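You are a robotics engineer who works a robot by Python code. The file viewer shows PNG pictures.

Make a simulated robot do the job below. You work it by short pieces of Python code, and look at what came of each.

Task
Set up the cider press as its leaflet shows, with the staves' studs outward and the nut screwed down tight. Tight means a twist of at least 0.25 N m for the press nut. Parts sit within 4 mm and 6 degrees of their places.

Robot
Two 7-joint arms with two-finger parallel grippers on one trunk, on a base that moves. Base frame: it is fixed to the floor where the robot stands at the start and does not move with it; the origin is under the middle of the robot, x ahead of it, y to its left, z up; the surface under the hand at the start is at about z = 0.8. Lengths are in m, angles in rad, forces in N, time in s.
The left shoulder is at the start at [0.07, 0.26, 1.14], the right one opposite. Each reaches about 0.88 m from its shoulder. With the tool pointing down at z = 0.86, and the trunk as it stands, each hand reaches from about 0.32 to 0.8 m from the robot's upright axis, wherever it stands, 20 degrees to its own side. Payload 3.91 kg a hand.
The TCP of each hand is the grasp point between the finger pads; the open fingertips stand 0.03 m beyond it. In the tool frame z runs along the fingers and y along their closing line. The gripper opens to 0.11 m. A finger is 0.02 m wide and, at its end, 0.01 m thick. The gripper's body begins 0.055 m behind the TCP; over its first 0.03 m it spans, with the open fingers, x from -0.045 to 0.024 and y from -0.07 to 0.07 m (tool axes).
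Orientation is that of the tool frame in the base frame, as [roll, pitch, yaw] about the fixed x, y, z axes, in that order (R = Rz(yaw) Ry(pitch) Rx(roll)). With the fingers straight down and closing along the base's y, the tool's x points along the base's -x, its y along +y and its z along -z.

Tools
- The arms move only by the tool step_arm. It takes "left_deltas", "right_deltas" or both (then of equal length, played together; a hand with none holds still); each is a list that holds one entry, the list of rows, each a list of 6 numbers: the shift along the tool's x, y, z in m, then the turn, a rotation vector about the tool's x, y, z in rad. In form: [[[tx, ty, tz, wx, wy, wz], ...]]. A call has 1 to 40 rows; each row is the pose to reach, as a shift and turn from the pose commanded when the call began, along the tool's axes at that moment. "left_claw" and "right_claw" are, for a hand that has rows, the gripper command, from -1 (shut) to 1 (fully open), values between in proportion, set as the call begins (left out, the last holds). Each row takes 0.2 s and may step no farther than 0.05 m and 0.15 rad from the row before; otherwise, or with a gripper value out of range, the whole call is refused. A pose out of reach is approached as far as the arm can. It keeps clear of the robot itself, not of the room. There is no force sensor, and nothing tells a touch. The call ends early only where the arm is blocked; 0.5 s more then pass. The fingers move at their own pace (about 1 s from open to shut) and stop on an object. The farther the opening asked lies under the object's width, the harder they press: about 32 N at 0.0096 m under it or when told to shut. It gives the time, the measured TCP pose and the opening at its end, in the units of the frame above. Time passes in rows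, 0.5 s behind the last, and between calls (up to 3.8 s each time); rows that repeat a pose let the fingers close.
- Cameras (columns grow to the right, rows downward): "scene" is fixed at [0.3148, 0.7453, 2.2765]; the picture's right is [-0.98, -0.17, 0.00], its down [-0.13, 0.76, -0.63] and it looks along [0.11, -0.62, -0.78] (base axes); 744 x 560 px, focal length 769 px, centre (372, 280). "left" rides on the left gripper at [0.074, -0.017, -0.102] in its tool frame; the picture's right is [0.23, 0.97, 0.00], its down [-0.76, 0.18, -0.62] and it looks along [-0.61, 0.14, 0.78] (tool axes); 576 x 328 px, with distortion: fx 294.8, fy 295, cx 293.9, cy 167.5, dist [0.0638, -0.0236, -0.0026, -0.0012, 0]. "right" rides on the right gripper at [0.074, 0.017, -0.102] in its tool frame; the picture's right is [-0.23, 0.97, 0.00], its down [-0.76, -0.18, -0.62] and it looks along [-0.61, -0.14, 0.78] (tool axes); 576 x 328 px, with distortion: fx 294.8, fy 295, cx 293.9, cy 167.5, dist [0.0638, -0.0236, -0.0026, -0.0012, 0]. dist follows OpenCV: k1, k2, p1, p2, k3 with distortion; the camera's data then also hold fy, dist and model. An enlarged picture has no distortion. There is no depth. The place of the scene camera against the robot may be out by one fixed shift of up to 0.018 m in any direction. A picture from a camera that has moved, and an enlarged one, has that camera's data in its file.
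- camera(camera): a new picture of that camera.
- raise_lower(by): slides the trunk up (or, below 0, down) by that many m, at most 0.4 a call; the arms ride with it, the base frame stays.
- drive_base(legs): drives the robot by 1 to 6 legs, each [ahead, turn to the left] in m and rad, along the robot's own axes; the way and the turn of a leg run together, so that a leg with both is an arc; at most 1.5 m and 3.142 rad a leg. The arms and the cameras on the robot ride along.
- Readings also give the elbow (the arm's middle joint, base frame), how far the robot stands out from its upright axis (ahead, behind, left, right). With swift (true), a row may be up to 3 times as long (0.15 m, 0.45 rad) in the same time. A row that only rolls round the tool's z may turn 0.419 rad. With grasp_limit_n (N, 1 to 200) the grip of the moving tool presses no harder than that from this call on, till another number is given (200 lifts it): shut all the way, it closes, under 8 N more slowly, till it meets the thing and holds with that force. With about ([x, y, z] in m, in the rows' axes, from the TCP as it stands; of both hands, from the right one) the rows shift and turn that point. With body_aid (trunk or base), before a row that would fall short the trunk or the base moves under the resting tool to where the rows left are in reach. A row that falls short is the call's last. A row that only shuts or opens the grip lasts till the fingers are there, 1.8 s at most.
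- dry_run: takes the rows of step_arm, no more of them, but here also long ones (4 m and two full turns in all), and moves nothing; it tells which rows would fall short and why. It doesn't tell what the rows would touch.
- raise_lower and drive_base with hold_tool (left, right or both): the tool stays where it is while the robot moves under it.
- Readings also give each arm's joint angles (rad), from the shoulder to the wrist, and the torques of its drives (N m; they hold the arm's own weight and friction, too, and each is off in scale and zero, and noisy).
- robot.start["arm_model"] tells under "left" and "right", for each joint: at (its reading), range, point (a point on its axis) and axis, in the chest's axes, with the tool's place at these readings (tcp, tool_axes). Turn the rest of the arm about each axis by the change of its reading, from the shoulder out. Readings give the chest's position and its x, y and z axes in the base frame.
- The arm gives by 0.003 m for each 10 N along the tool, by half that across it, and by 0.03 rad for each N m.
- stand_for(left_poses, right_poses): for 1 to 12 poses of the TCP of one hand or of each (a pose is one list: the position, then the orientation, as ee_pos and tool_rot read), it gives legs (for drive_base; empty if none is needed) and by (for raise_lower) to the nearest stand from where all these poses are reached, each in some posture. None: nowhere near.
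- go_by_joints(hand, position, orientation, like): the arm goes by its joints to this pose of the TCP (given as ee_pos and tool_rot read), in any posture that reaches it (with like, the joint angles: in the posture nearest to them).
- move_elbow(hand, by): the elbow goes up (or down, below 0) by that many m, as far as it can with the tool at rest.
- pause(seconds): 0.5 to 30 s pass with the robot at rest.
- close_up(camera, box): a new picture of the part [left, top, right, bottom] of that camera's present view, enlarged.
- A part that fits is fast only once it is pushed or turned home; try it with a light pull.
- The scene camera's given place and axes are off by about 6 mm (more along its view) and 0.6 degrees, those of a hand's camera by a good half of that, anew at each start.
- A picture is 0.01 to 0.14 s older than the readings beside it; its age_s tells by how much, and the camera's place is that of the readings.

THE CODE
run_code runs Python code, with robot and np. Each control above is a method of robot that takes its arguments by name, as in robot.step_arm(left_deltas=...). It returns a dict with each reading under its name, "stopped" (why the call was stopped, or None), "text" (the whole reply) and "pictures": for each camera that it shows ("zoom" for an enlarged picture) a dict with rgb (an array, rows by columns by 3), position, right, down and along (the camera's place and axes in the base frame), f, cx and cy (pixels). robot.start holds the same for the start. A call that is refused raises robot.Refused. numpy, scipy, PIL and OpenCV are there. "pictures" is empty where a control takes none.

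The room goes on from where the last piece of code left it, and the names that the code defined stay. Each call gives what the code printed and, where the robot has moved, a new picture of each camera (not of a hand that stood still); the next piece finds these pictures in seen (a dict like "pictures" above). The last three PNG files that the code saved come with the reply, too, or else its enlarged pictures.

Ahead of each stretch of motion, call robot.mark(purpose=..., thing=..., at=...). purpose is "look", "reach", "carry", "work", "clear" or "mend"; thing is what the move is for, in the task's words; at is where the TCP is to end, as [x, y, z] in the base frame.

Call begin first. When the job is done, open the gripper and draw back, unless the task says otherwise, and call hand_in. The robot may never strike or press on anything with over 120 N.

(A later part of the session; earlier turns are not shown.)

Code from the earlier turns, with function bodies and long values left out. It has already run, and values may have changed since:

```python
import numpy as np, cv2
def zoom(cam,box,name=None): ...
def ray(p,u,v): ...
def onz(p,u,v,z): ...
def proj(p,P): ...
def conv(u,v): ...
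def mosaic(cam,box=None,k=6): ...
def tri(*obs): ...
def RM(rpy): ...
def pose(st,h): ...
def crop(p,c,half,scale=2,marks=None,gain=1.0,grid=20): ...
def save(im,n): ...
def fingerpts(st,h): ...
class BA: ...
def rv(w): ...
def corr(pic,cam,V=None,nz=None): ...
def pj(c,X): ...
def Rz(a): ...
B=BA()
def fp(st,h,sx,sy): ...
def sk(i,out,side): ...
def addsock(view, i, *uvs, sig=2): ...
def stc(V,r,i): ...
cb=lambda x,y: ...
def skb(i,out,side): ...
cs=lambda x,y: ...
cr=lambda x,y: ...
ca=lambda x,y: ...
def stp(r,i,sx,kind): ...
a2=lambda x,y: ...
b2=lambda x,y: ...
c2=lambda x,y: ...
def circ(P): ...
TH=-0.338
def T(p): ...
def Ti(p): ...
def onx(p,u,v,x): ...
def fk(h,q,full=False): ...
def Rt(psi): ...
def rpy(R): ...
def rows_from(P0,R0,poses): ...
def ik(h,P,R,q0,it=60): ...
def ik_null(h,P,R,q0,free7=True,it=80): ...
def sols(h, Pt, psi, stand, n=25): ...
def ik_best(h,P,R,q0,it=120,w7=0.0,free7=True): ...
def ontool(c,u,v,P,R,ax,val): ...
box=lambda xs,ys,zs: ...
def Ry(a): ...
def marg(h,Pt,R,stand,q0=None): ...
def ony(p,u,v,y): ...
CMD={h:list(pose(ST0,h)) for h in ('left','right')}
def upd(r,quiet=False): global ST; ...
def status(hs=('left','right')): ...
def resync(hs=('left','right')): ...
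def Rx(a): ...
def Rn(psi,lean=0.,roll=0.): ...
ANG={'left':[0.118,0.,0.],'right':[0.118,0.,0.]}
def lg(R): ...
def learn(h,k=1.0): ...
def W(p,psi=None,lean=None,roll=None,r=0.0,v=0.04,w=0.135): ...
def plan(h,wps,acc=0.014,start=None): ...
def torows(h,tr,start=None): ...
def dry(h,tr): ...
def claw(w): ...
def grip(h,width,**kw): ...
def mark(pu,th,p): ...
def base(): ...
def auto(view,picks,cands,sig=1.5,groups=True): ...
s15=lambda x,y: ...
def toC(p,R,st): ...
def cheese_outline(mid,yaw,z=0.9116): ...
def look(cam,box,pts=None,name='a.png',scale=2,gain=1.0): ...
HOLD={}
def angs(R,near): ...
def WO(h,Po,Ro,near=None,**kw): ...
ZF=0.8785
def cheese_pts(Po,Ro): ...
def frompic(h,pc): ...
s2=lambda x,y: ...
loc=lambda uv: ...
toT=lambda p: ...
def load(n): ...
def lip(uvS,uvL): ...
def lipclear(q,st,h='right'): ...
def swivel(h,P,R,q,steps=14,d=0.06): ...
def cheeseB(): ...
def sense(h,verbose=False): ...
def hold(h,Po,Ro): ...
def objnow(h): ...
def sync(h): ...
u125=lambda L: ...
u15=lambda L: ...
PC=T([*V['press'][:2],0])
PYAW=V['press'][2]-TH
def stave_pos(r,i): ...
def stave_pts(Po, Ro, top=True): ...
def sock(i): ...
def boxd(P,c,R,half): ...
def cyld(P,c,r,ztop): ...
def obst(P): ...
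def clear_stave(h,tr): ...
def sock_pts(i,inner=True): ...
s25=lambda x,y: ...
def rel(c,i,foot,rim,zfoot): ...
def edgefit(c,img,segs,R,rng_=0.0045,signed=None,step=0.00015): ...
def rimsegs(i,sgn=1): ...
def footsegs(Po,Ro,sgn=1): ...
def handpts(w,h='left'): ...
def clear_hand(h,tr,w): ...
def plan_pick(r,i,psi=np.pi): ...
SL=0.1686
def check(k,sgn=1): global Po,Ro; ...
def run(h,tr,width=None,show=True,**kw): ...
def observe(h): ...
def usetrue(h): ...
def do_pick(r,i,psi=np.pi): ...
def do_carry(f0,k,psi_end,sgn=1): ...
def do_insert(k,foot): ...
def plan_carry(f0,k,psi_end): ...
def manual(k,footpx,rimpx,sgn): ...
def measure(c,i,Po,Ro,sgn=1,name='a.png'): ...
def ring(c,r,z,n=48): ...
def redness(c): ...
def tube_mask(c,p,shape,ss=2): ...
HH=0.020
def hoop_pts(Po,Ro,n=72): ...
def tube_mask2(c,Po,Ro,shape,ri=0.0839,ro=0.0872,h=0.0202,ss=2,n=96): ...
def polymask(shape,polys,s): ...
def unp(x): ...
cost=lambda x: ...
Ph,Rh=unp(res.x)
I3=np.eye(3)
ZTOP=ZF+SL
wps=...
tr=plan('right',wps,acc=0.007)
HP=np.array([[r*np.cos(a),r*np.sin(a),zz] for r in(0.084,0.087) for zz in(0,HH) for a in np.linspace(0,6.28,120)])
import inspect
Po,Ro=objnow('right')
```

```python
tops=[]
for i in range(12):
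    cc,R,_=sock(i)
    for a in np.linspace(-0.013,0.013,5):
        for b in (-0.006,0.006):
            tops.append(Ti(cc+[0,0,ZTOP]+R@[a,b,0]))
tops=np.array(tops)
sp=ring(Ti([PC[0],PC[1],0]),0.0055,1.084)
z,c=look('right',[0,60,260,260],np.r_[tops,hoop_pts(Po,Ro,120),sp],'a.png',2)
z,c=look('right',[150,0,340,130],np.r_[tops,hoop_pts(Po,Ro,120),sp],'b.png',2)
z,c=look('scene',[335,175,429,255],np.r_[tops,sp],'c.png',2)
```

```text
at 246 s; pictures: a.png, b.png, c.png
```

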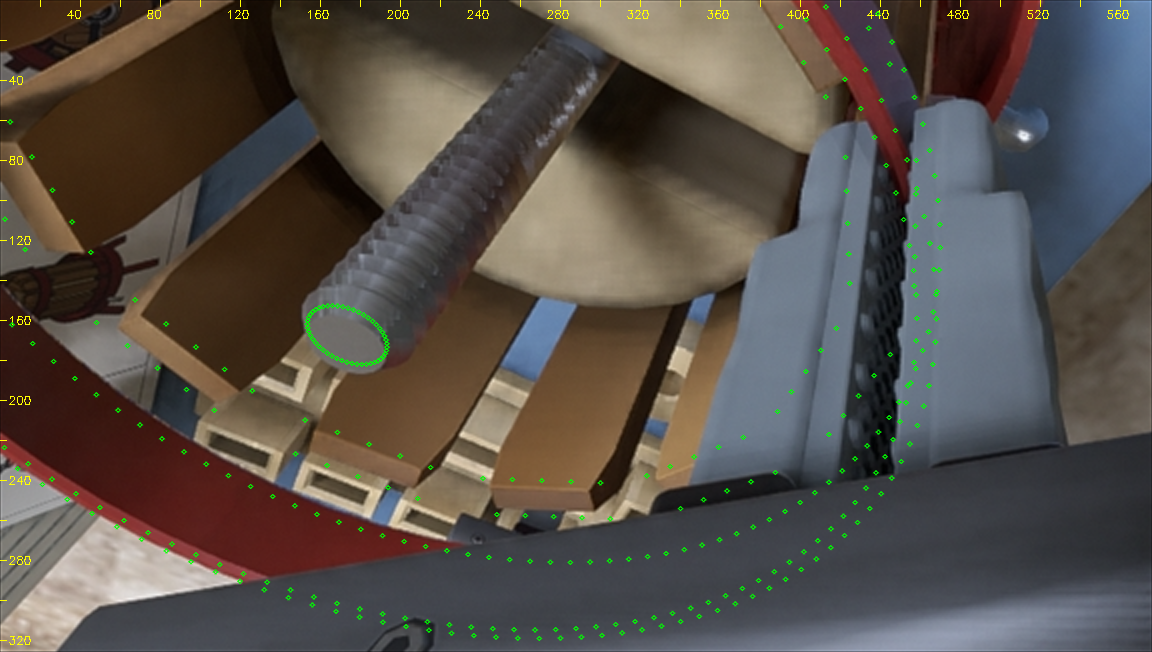

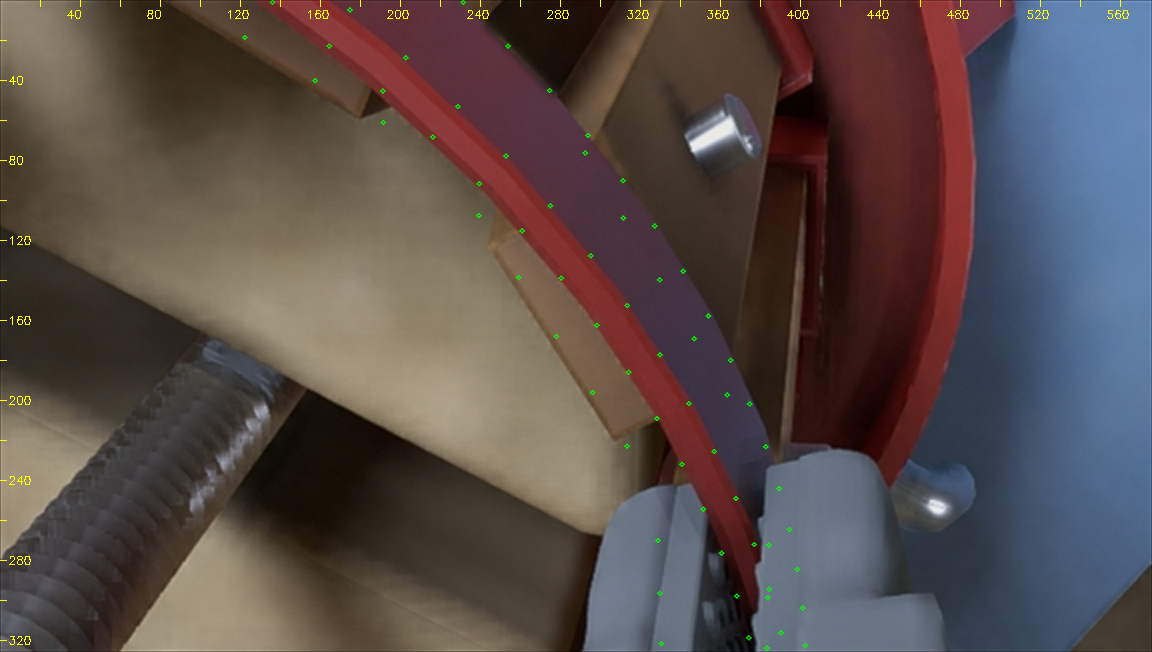

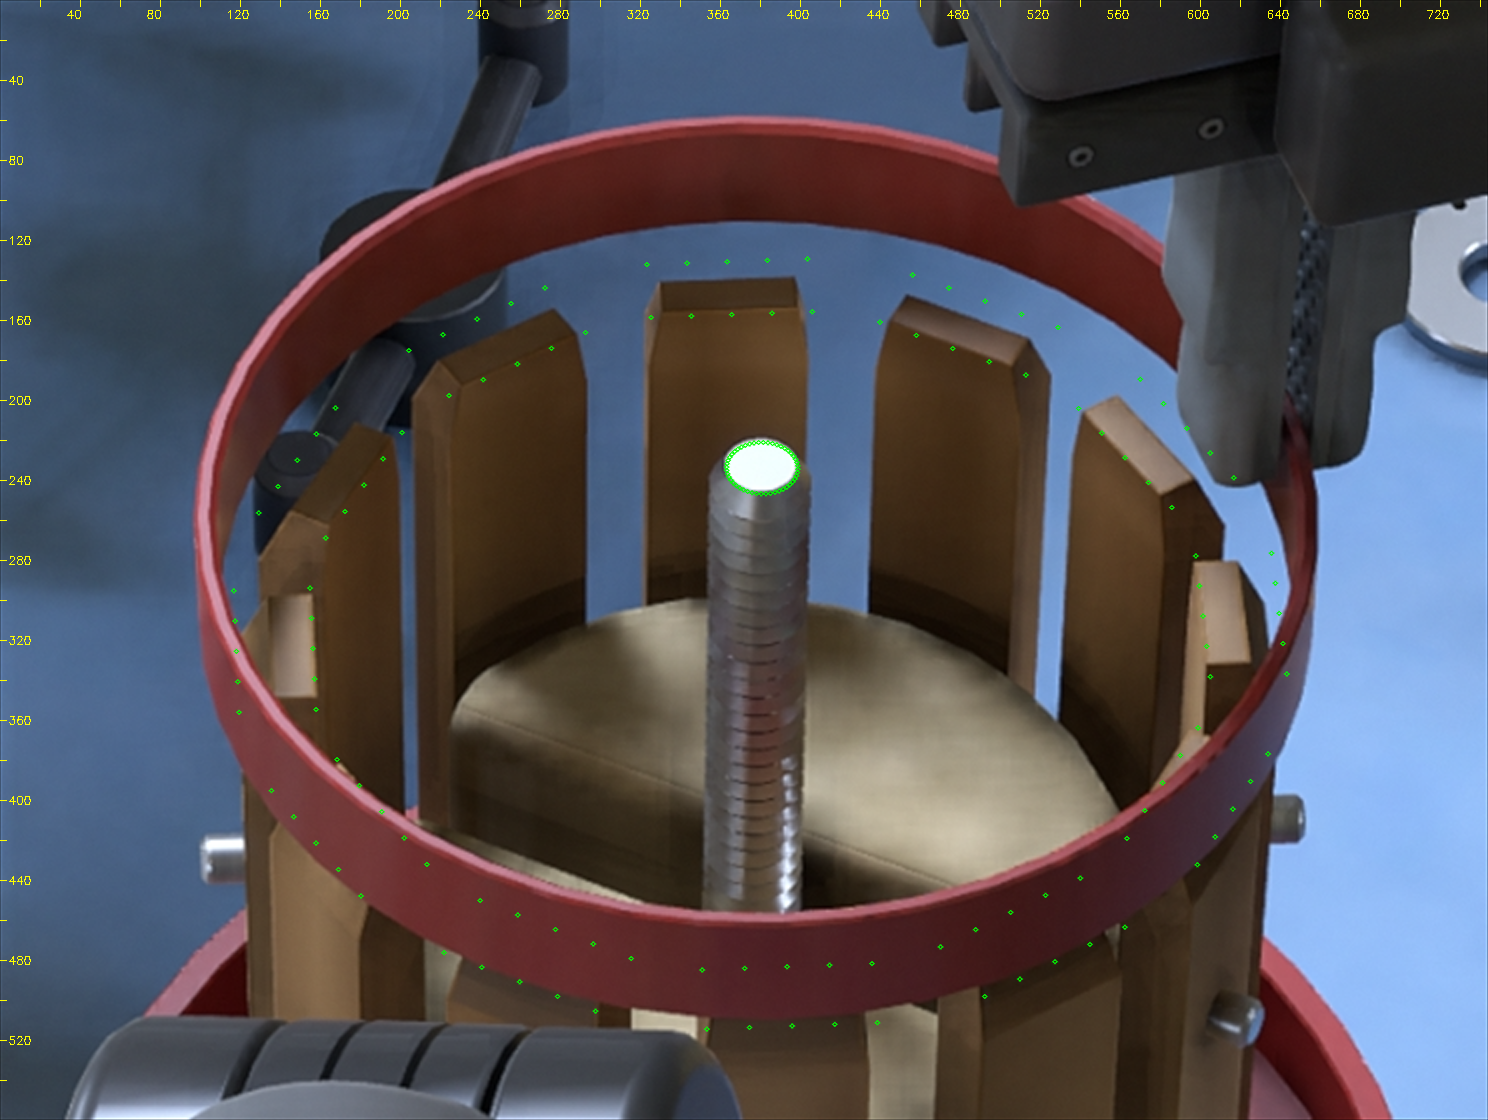

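```python
sync('right')
wp=WO('right',np.array([PC[0],PC[1],1.0392]),Rz(lg(Ro)[2]),v=0.008); print(wp)
mark('carry','hoop',wp['p']); run('right',plan('right',[wp],acc=0.006))
Po,Ro=objnow('right'); print(Po,lg(Ro))
z,c=look('scene',[335,175,429,255],hoop_pts(Po,Ro),'c.png',2)
```

```text
{'p': array([ 0.5262, -0.2745,  1.0773]), 'a': [np.float64(2.3941960173907484), np.float64(0.0014698561868462523), np.float64(0.025899848285549032)], 'r': 0.0, 'v': 0.008, 'w': 0.135}
4 rows
right T [ 0.5257 -0.2741  1.0773] err mm [-0.3  0.6 -0. ] mrad [ 0.4 -6.2 -0.6] w 0.0035 q [ 1.98  0.11 -1.9   2.01 -1.14  0.22  1.18] tau [15.76, 1.86, 8.63, -1.53, 0.17, -0.29, -0.08]
t 246.7 base [-0.0045, -0.2928, -0.22] chest [-0.0047, -0.2948, 1.288]
[ 0.5857 -0.2114  1.0396] [ 0.0028 -0.0055  0.0028]
at 247 s; pictures: scene, right, c.png
```

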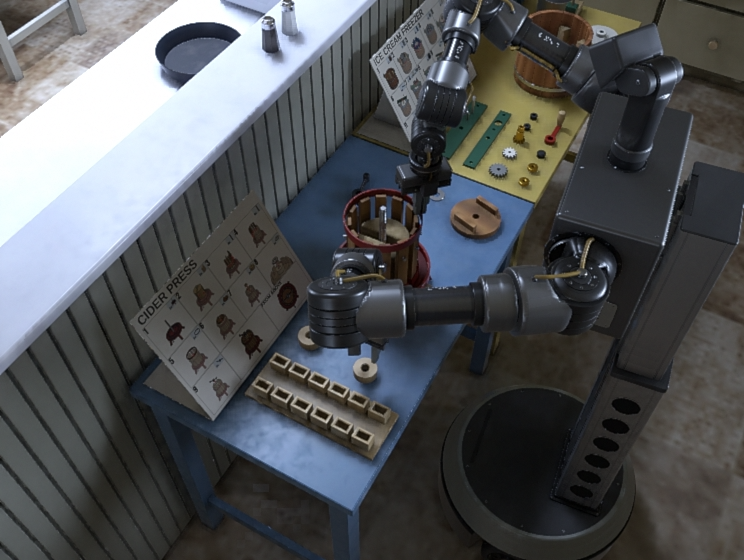

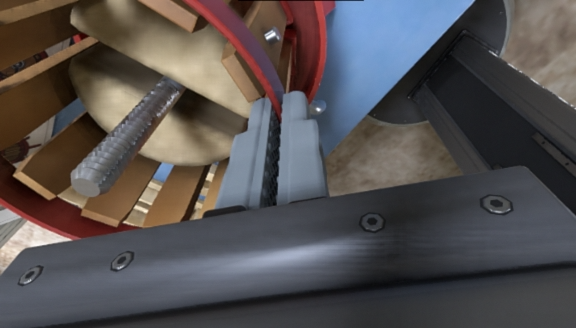

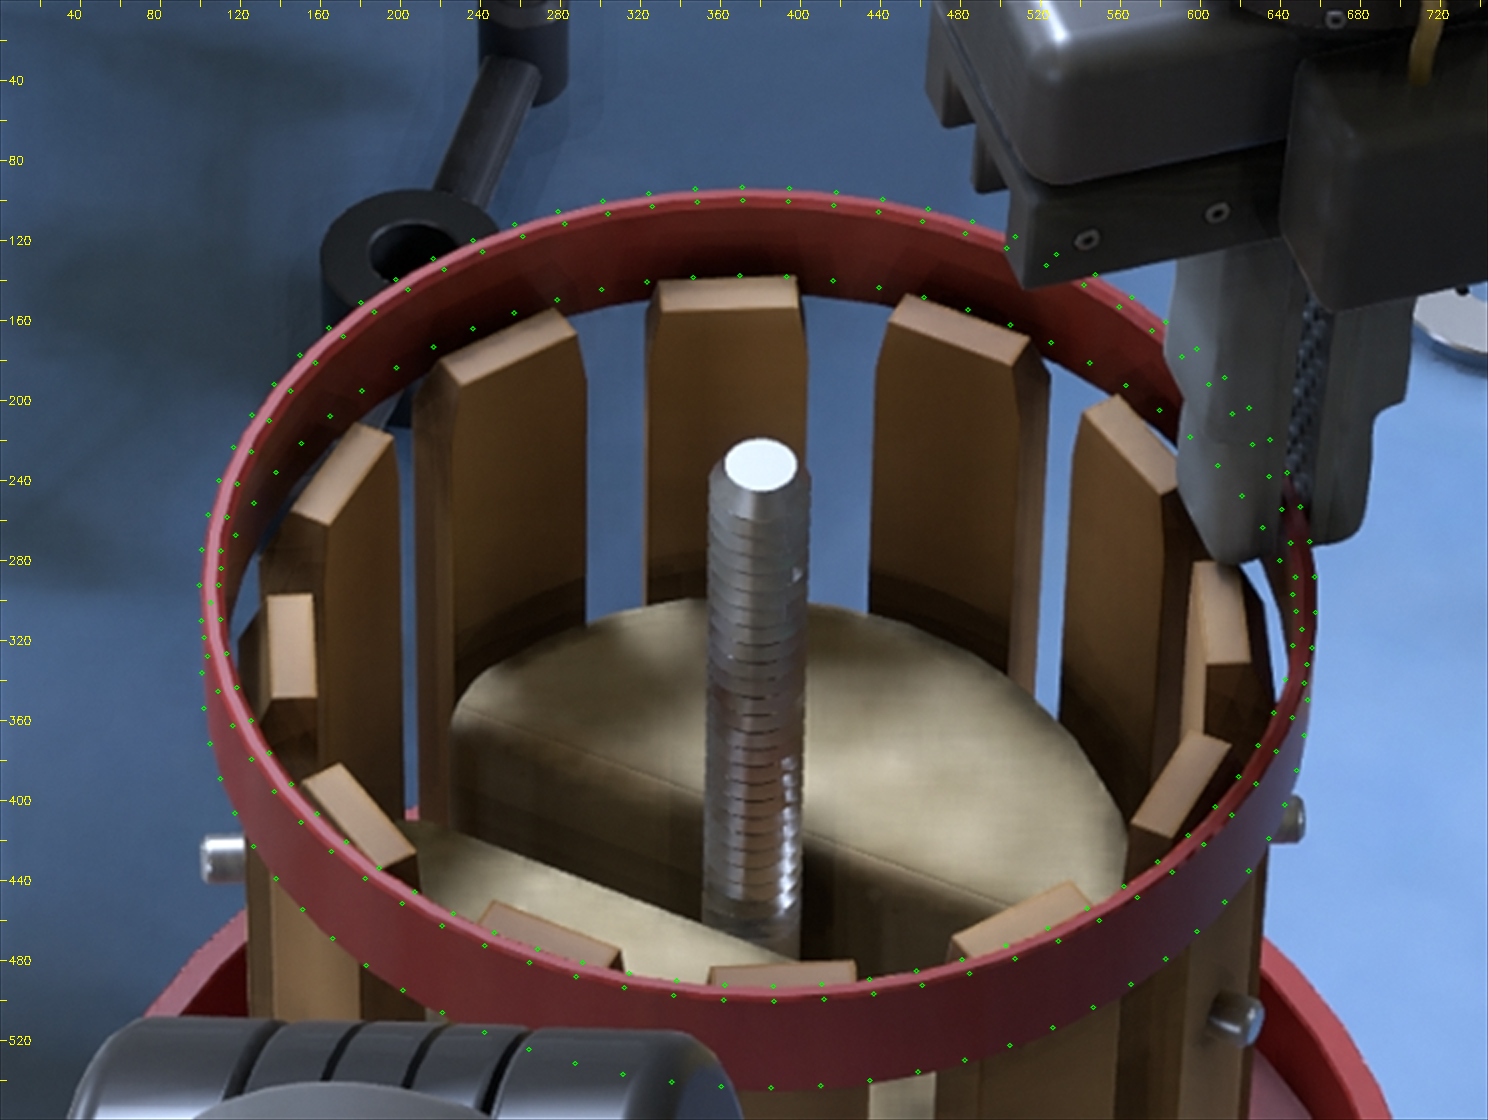

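```python
mark('clear','hoop',T(CMD['right'][0])); grip('right',0.014)
Po=np.array([PC[0],PC[1],1.006])
z,c=look('scene',[335,185,429,265],hoop_pts(Po,I3),'c.png',2)
```

```text
1 rows
right T [ 0.5257 -0.2738  1.0772] err mm [-0.2  0.9 -0.1] mrad [ 0.4 -6.2 -0.6] w 0.0136 q [ 1.97  0.11 -1.9   2.01 -1.14  0.22  1.18] tau [15.2, 2.52, 8.1, -0.68, 0.11, -0.13, -0.07]
t 247.3 base [-0.0045, -0.2928, -0.22] chest [-0.005, -0.2946, 1.2881]
at 247 s; pictures: scene, right, c.png
```

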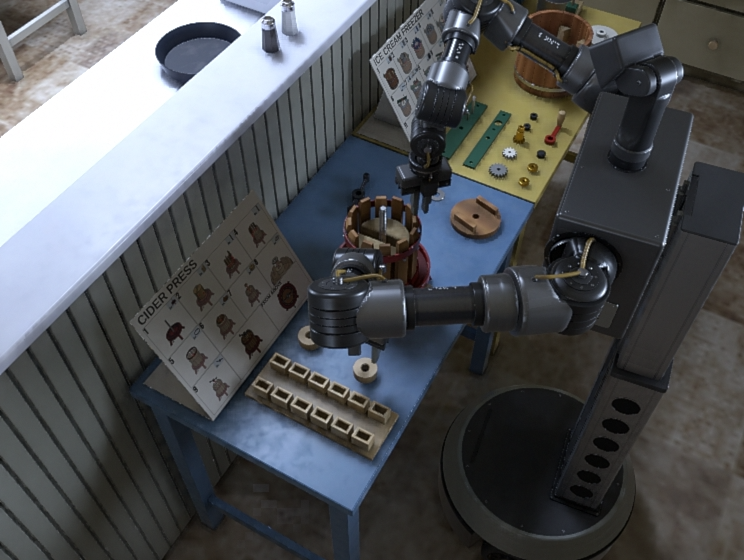

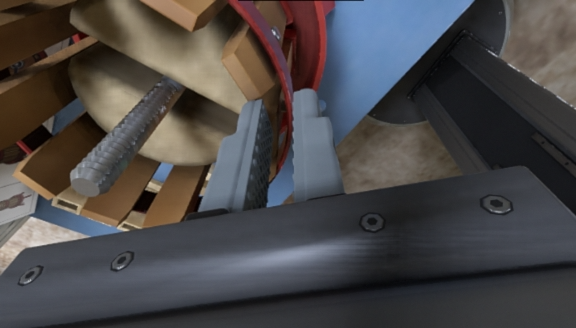

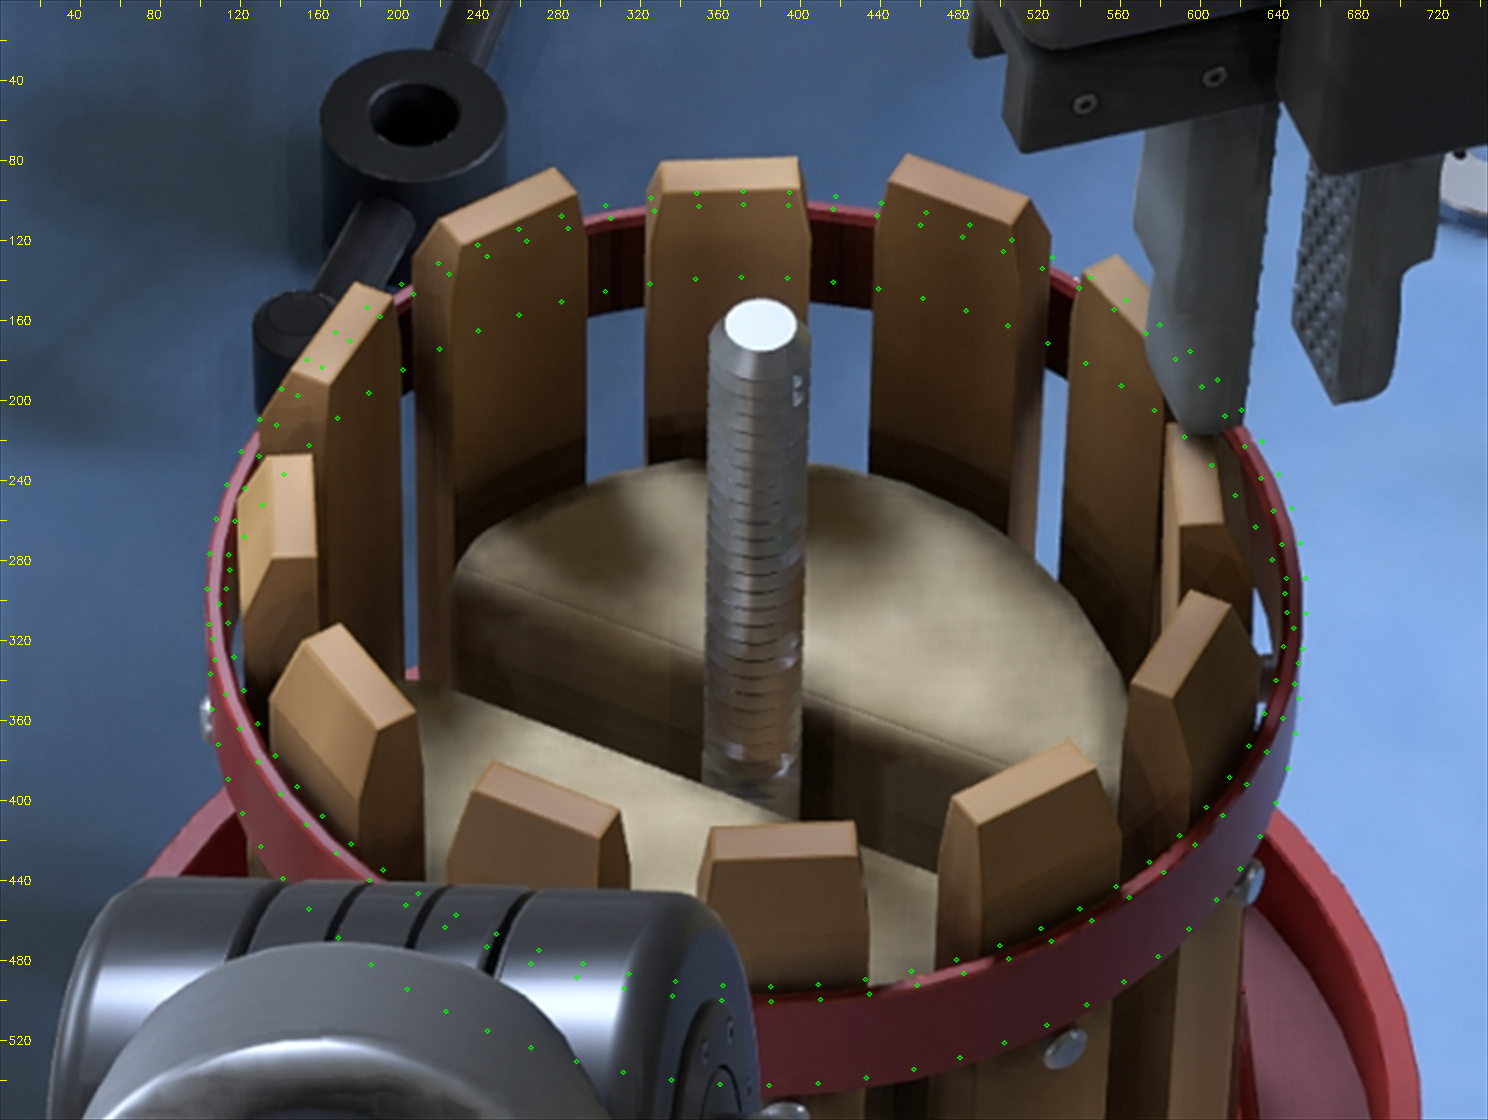

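```python
V=B.V(); print({k:(T(np.array(V[k])[:3]).round(4),np.array(V[k])[3:]) for k in ['plate','washer','nut','knob','knob2','block1','block2']})
def plate_pts(Po,Ro,TK=0.016,CH=0.016,CL=0.0335,CI=0.03675,CO=0.049):  # origin: centre of the top face, cleats along x
    L=[[r*np.cos(a),r*np.sin(a),z] for r,z,n in((0.066,0,72),(0.066,-TK,72),(0.0095,0,16)) for a in np.linspace(0,2*np.pi,n,endpoint=False)]
    for s in(-1,1):
        for y in (CI,CO):
            L+=[[x,s*y,CH] for x in np.linspace(-CL,CL,9)]+[[x,s*y,0] for x in(-CL,CL)]
    return np.array([Ti(Po+Ro@np.array(l)) for l in L])
PL=np.array([0.479,-0.533,0.818]); PLY=-0.30
z,c=look('scene',[438,190,516,249],plate_pts(PL,Rz(PLY)),'a.png',2)
save(crop(z,(372,280),(372,280),2,None),'b.png')
```

```text
{'plate': (array([ 0.4799, -0.533 ,  0.8187]), array([], dtype=float64)), 'washer': (array([ 0.6097, -0.5679,  0.8051]), array([], dtype=float64)), 'nut': (array([ 0.784 , -0.4477,  0.8296]), array([], dtype=float64)), 'knob': (array([ 0.7711, -0.3822,  0.8389]), array([], dtype=float64)), 'knob2': (array([ 0.7966, -0.5126,  0.8389]), array([], dtype=float64)), 'block1': (array([0.5028, 0.0153, 0.8233]), array([], dtype=float64)), 'block2': (array([0.6575, 0.0007, 0.8233]), array([], dtype=float64))}
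at 247 s; pictures: a.png, b.png
```

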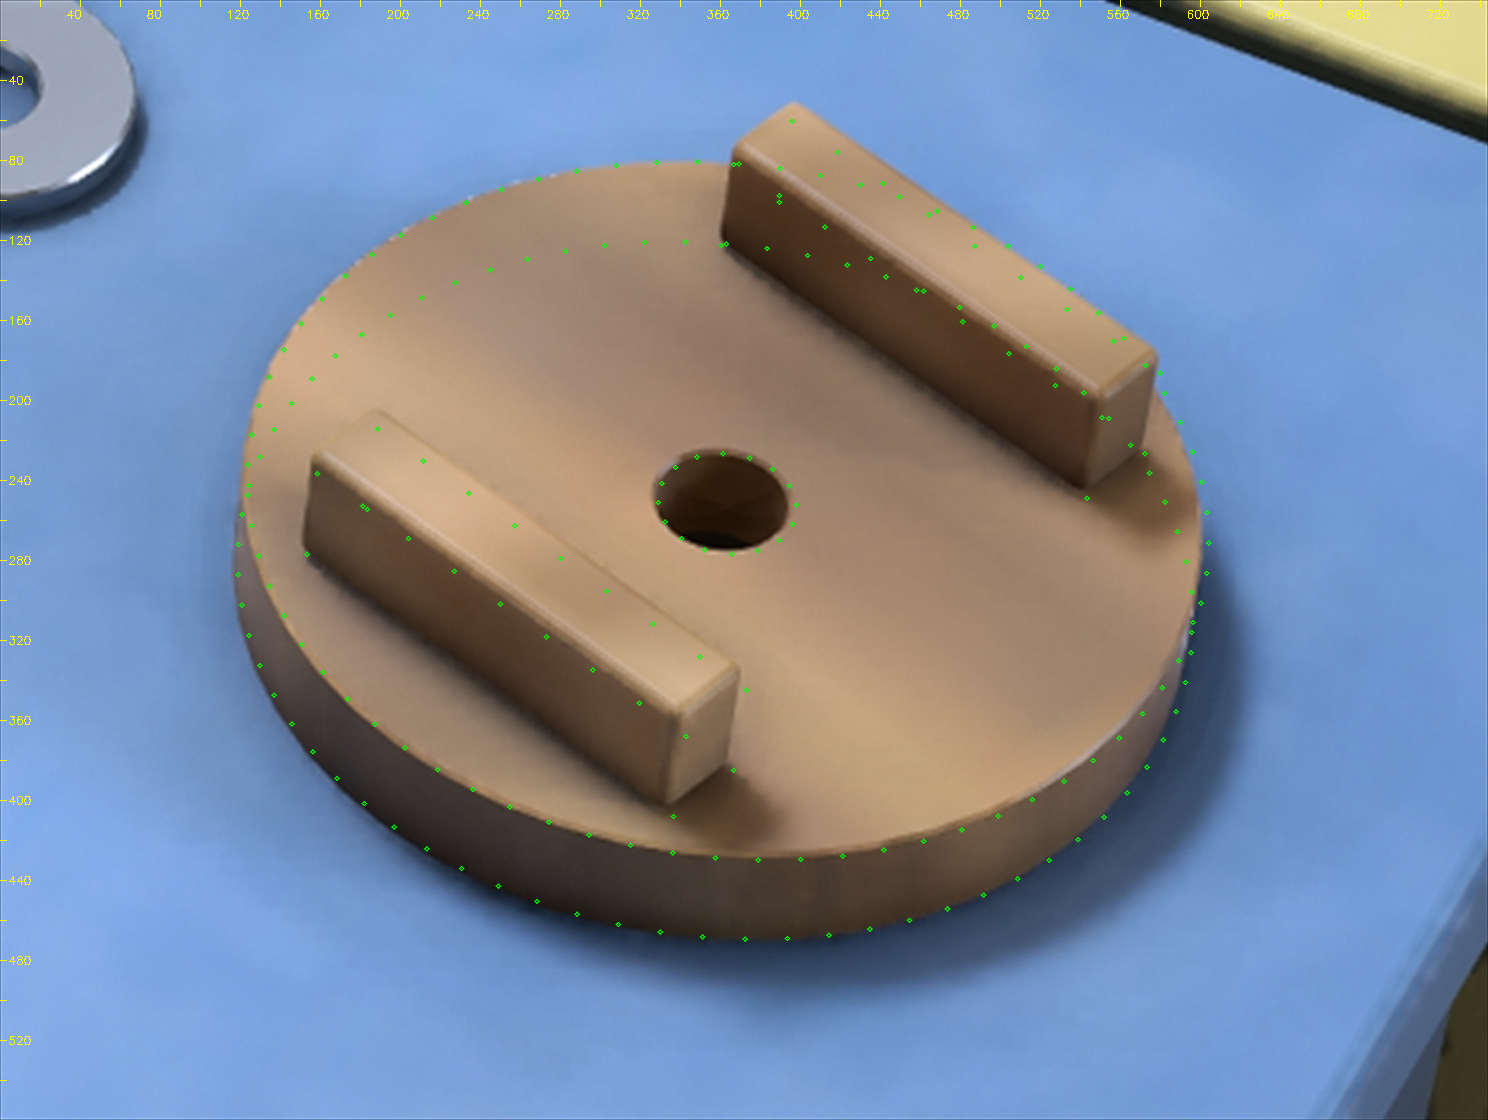

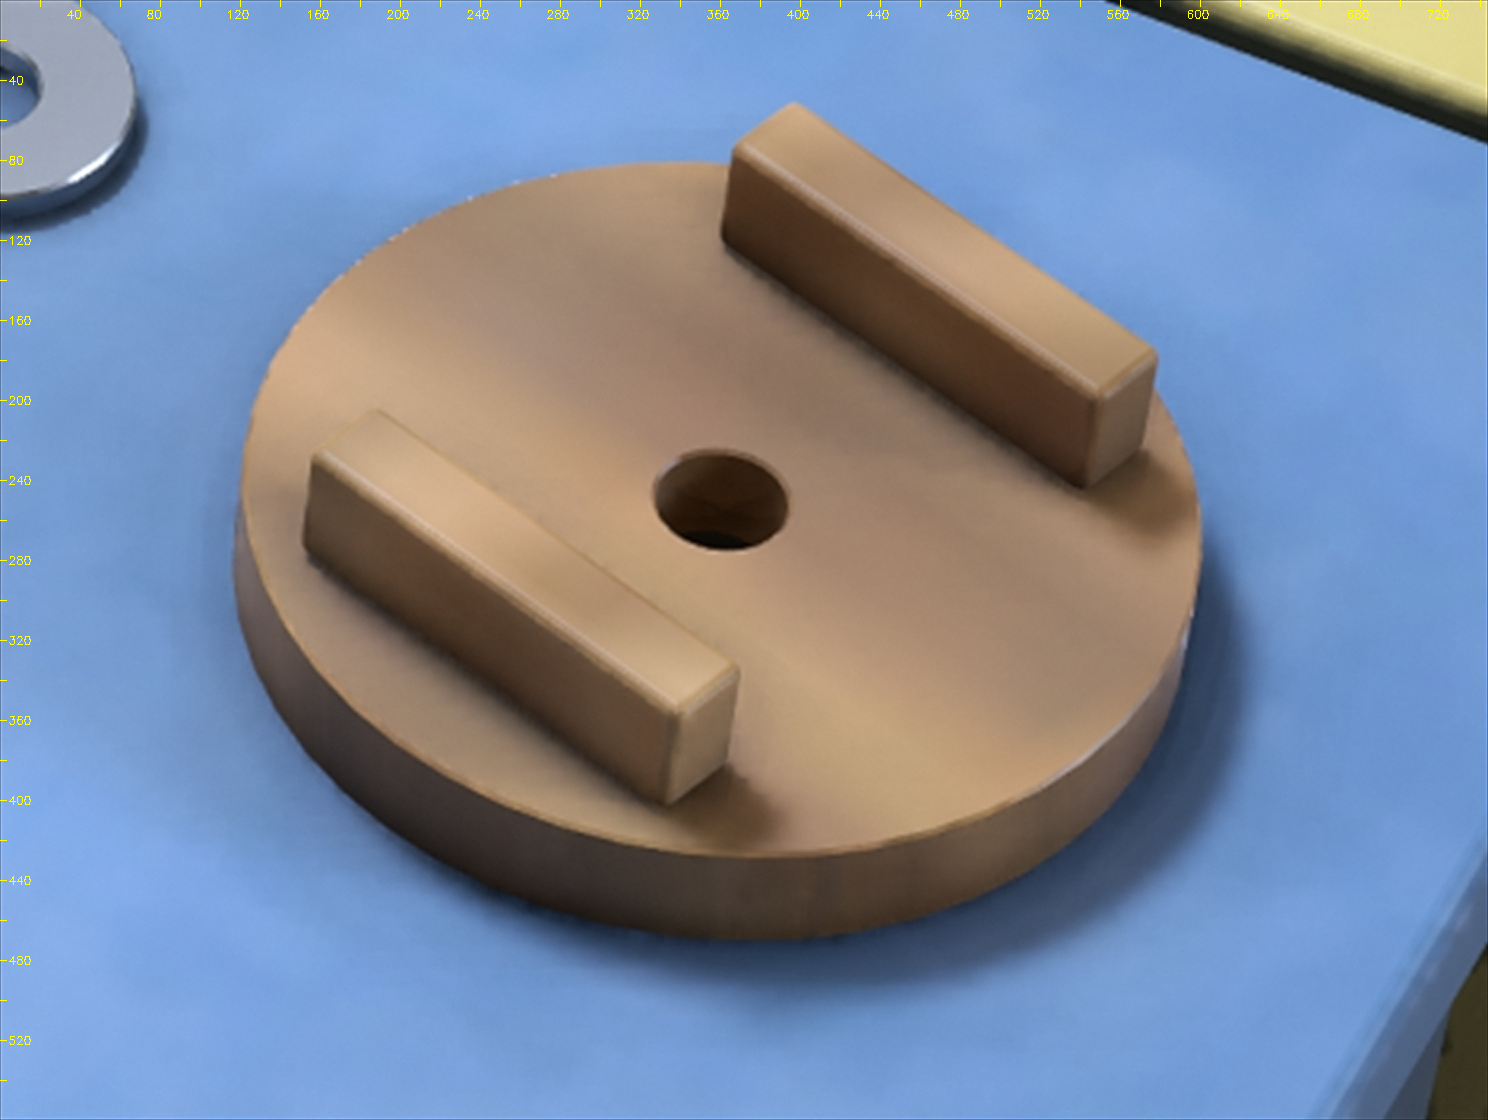

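```python
from scipy.optimize import least_squares as lsq
obs=np.array([(312,455),(378,408),(741,665),(677,712),(304,548),(668,805),(728,762),(732,148),(796,101),(1159,354),(1097,398),(721,238),(1086,489),(1143,449)])/2
def cl(x):
    cx,cy,yaw,CL,CI,CO,CH=x
    L=[(CL,CO,CH),(CL,CI,CH),(-CL,CI,CH),(-CL,CO,CH),(CL,CO,0),(-CL,CO,0),(-CL,CI,0),(CL,-CI,CH),(CL,-CO,CH),(-CL,-CO,CH),(-CL,-CI,CH),(CL,-CI,0),(-CL,-CI,0),(-CL,-CO,0)]
    return np.array([Ti(np.array([cx,cy,0.8187])+Rz(yaw)@np.array(l)) for l in L])
r=lsq(lambda x:(proj(c,cl(x))-obs).ravel(),[0.48,-0.533,-0.3,0.0335,0.037,0.049,0.018]); print(r.x.round(4),np.abs(r.fun).max())
PL=np.array([r.x[0],r.x[1],0.8187]); PLY=r.x[2]
usetrue('right'); p0=T(CMD['right'][0]); print(p0,np.degrees(ANG['right']))
ps=np.pi+PLY
wps=[W(p0+[0,0,0.035],r=0.02,v=0.025),W([0.50,-0.40,1.11],ps,0,0,r=0.06),W([PL[0],PL[1],0.99],ps,0,0,r=0.05),W([PL[0],PL[1],0.885],ps,0,0,v=0.03)]
tr=plan('right',wps); print(len(tr),dry('right',tr)); print(clear_hand('right',tr,0.11))
```

```text
[ 0.4797 -0.5334 -0.3055  0.0333  0.0366  0.0492  0.0184] 2.1491673605834194
[ 0.5256 -0.2745  1.0771] [137.0263   0.2544   1.6833]
14 every row is in reach
[('spindle', 0.008), ('spindle', 0.015), ('s8', 0.034), ('s8', 0.032), ('s8', 0.049), ('s8', 0.077), ('s8', 0.102), ('s8', 0.13), ('tray', 0.149), ('tray', 0.153), ('tray', 0.152), ('tray', 0.147), ('tray', 0.147), ('tray', 0.147)]
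at 247 s; pictures: scene
```

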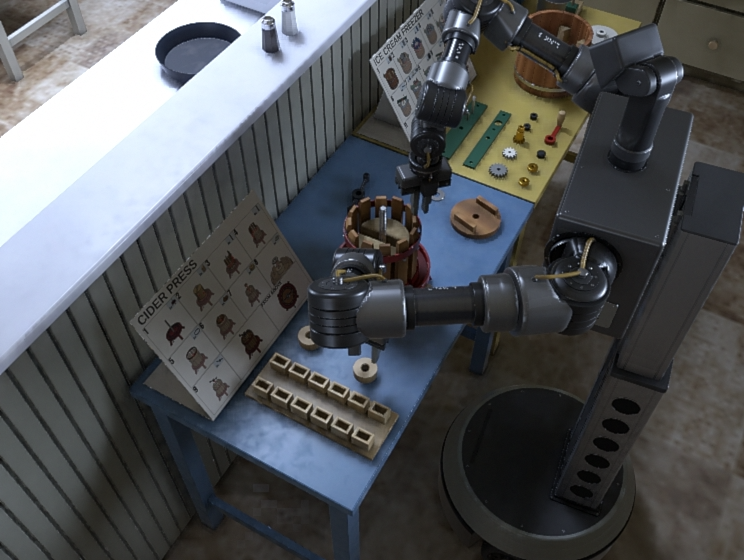

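```python
wps=[W(p0+[0,0,0.035],r=0.02,v=0.025),W([0.50,-0.40,1.11],ps,0,0,r=0.06),W([PL[0],PL[1],1.01],ps,0,0,r=0.05),W([PL[0],PL[1],0.925],ps,0,0,v=0.035)]
tr=plan('right',wps)
mark('reach','plate',[PL[0],PL[1],0.8515]); run('right',tr); print(observe('right'))
z,c=look('right',[0,0,576,328],plate_pts(PL,Rz(PLY),CH=0.018),'a.png',2)
z2,c2_=look('scene',[335,185,429,265],np.r_[tops,hoop_pts(np.array([PC[0],PC[1],1.005]),I3)],'c.png',2)
```

```text
13 rows
right T [ 0.4792 -0.534   0.9248] err mm [-0.6 -0.4 -0.2] mrad [-2.1  1.6  0.5] w 0.0136 q [ 1.66  0.78 -2.18  2.34 -1.11 -0.32  0.32] tau [12.73, -0.18, 6.38, 1.84, 0.09, 0.08, -0.11]
t 250.4 base [-0.0045, -0.2928, -0.22] chest [-0.0064, -0.2948, 1.2876]
(array([-0.8, -0.4, -0.6]), array([-3.7,  1.5,  1.3]))
at 250 s; pictures: scene, right, a.png, c.png
```

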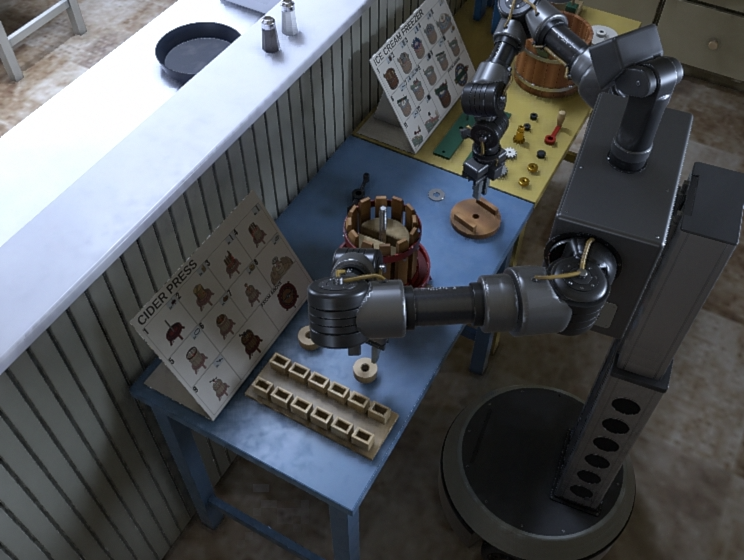

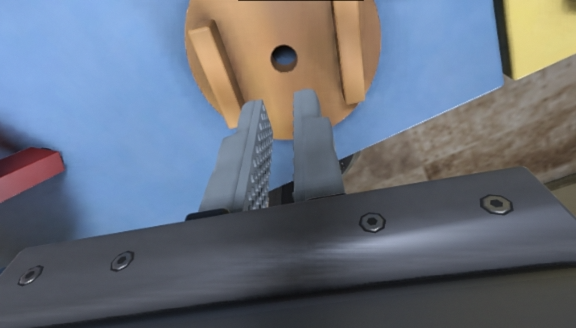

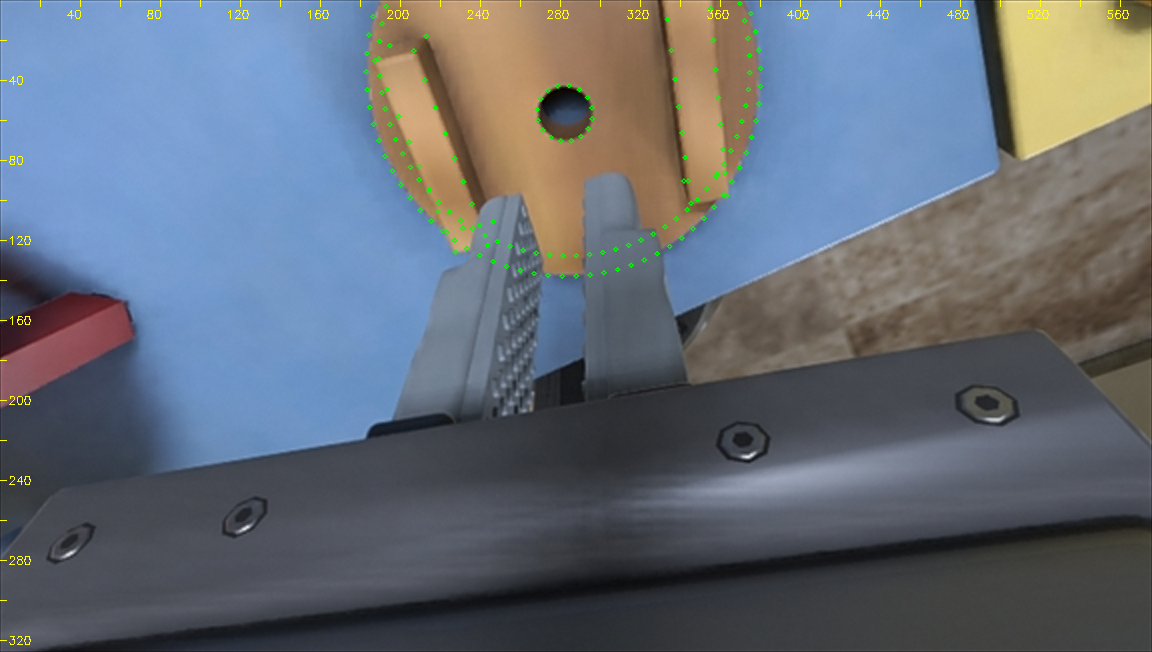

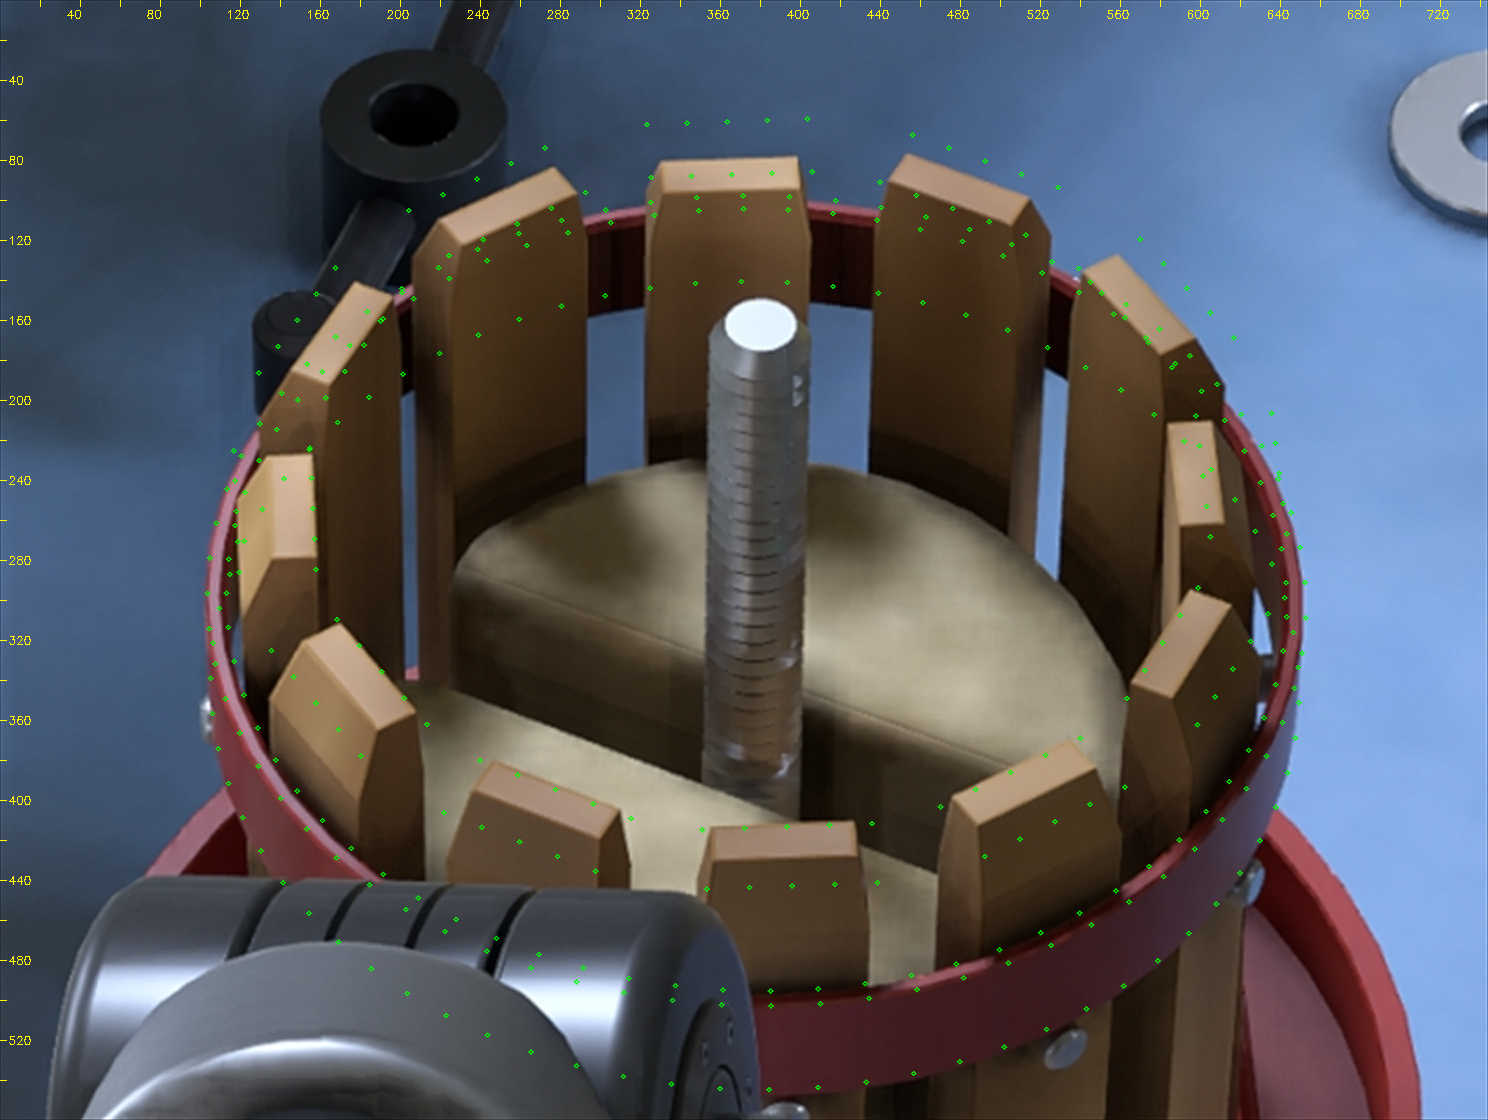

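```python
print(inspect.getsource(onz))
def polar(px,cc,zz):
    out=[]
    for p in px:
        P=T(onz(cc,np.array(p)/2,zz)); d=P-np.array([PC[0],PC[1],0]); out.append((round(np.hypot(d[0],d[1])*1e3,1),round(np.degrees(np.arctan2(d[1],d[0])-PYAW)%360,1)))
    return out
ST_in={7:[(1166,423),(1178,525)],8:[(1079,276),(1161,354)],9:[(888,182),(1012,226)],10:[(660,193),(798,189)],11:[(459,246),(579,196)],0:[(329,384),(394,297)],1:[(318,557),(311,455)],2:[(416,714),(341,624)],3:[(621,809),(493,761)],4:[(856,821),(711,827)],5:[(1071,741),(951,795)],6:[(1190,590),(1130,680)]}
for k,v in ST_in.items(): print(k,polar(v,c2_,1.0455))
```

```text
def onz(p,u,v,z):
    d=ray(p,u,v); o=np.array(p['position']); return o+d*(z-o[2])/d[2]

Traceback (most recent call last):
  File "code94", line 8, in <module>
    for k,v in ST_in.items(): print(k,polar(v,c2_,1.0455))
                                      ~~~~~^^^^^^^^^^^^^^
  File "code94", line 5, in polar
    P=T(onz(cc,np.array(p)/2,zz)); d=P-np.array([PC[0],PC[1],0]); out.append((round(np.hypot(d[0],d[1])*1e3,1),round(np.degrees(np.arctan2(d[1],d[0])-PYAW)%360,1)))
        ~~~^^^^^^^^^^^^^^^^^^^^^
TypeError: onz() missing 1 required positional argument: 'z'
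at 250 s; pictures: none, as the robot has not moved
```

```python
def polar(px,cc,zz,s=2):
    out=[]
    for p in px:
        P=T(onz(cc,p[0]/s,p[1]/s,zz)); d=P-np.array([PC[0],PC[1],0]); out.append((round(float(np.hypot(d[0],d[1])*1e3),1),round(float(np.degrees(np.arctan2(d[1],d[0])-PYAW)%360),1)))
    return out
for k,v in ST_in.items(): print(k,polar(v,c2_,1.047))
print(polar([(760,325)],c2_,1.084))
```

```text
7 [(66.3, 220.1), (66.1, 201.0)]
8 [(70.0, 249.4), (70.9, 232.0)]
9 [(71.5, 279.4), (71.5, 261.7)]
10 [(67.3, 309.9), (66.9, 290.9)]
11 [(71.5, 338.4), (70.7, 320.4)]
0 [(71.5, 8.1), (71.4, 350.7)]
1 [(70.2, 38.6), (70.6, 20.7)]
2 [(70.9, 68.5), (70.8, 50.5)]
3 [(69.8, 99.0), (70.0, 81.0)]
4 [(70.3, 128.8), (70.5, 110.6)]
5 [(70.8, 159.4), (69.7, 141.6)]
6 [(70.2, 189.8), (69.6, 172.3)]
[(0.5, 320.4)]
at 250 s; pictures: none, as the robot has not moved
```

```python
print(PC)
usetrue('left'); p0=T(CMD['left'][0]); print(p0,np.degrees(ANG['left']))
e7=sock(7)[2]; e10=sock(10)[2]; C0=np.array([PC[0],PC[1],0.0]); psm=PYAW+np.radians(300)
def uv(u,v,z): return C0+u*e7+v*e10+[0,0,z]
wpsA=[W([0.503,0.0,1.06],r=0.07),W(uv(0.042,0,1.125)+[-0.015,0.10,0],psm,0,0,r=0.05),W(uv(0.042,0,1.125),psm,0,0,r=0.025),W(uv(0.042,0,1.066),psm,0,0,r=0.008,v=0.02),W(uv(0.0605,0,1.066),psm,0,0,v=0.007)]
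trA=plan('left',wpsA); print(len(trA),dry('left',trA)); print(clear_hand('left',trA,0.0))
z,c=look('left',[200,60,400,200],None,'a.png',2)
```

```text
[ 0.5857 -0.2124  0.    ]
[0.5028 0.0151 0.8998] [271.9736   0.0597  -0.0139]
17 every row is in reach
[('rack', 0.07), ('rack', 0.082), ('s4', 0.107), ('s4', 0.103), ('s4', 0.103), ('s4', 0.104), ('s4', 0.079), ('s4', 0.051), ('s4', 0.038), ('s4', 0.044), ('spindle', 0.025), ('spindle', 0.022), ('spindle', 0.022), ('s7', 0.018), ('s7', 0.011), ('s7', 0.004), ('s7', -0.001)]
at 250 s; pictures: scene, a.png
```

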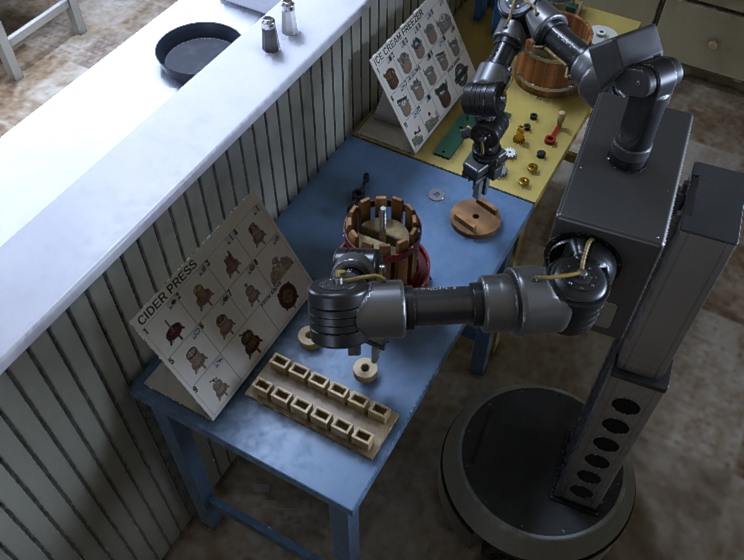

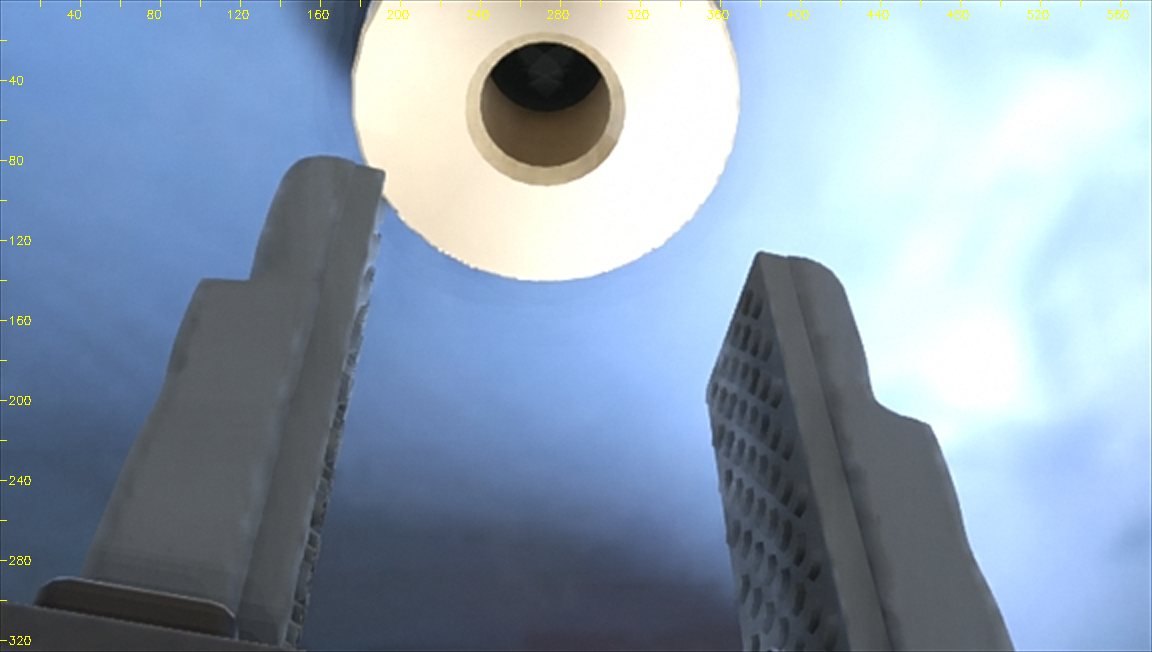

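```python
mark('mend','stave',wpsA[-1]['p']); run('left',trA,width=0.0)
def topface(i):
    cc,R,_=sock(i); return [Ti(cc+[0,0,ZTOP]+R@[a,b,0]) for a in np.linspace(-0.011,0.011,5) for b in(-0.001,0.006)]
TF=np.array([p for i in range(12) for p in topface(i)])
z,c=look('left',[0,0,576,328],np.r_[TF,sp],'a.png',2)
z2,c2_=look('scene',[335,185,429,265],TF,'c.png',2)
```

```text
17 rows
left T [ 0.5344 -0.2435  1.0669] err mm [0.3 1.  0.9] mrad [-1.8 -1.   2.1] w 0.0 q [ 1.92 -0.05 -1.87  1.78 -1.18  0.27  2.28] tau [17.67, 3.15, 9.42, -1.06, 0.05, -0.01, 0.01]
t 254.2 base [-0.0045, -0.2928, -0.22] chest [-0.0064, -0.295, 1.2875]
at 254 s; pictures: scene, left, a.png, c.png
```

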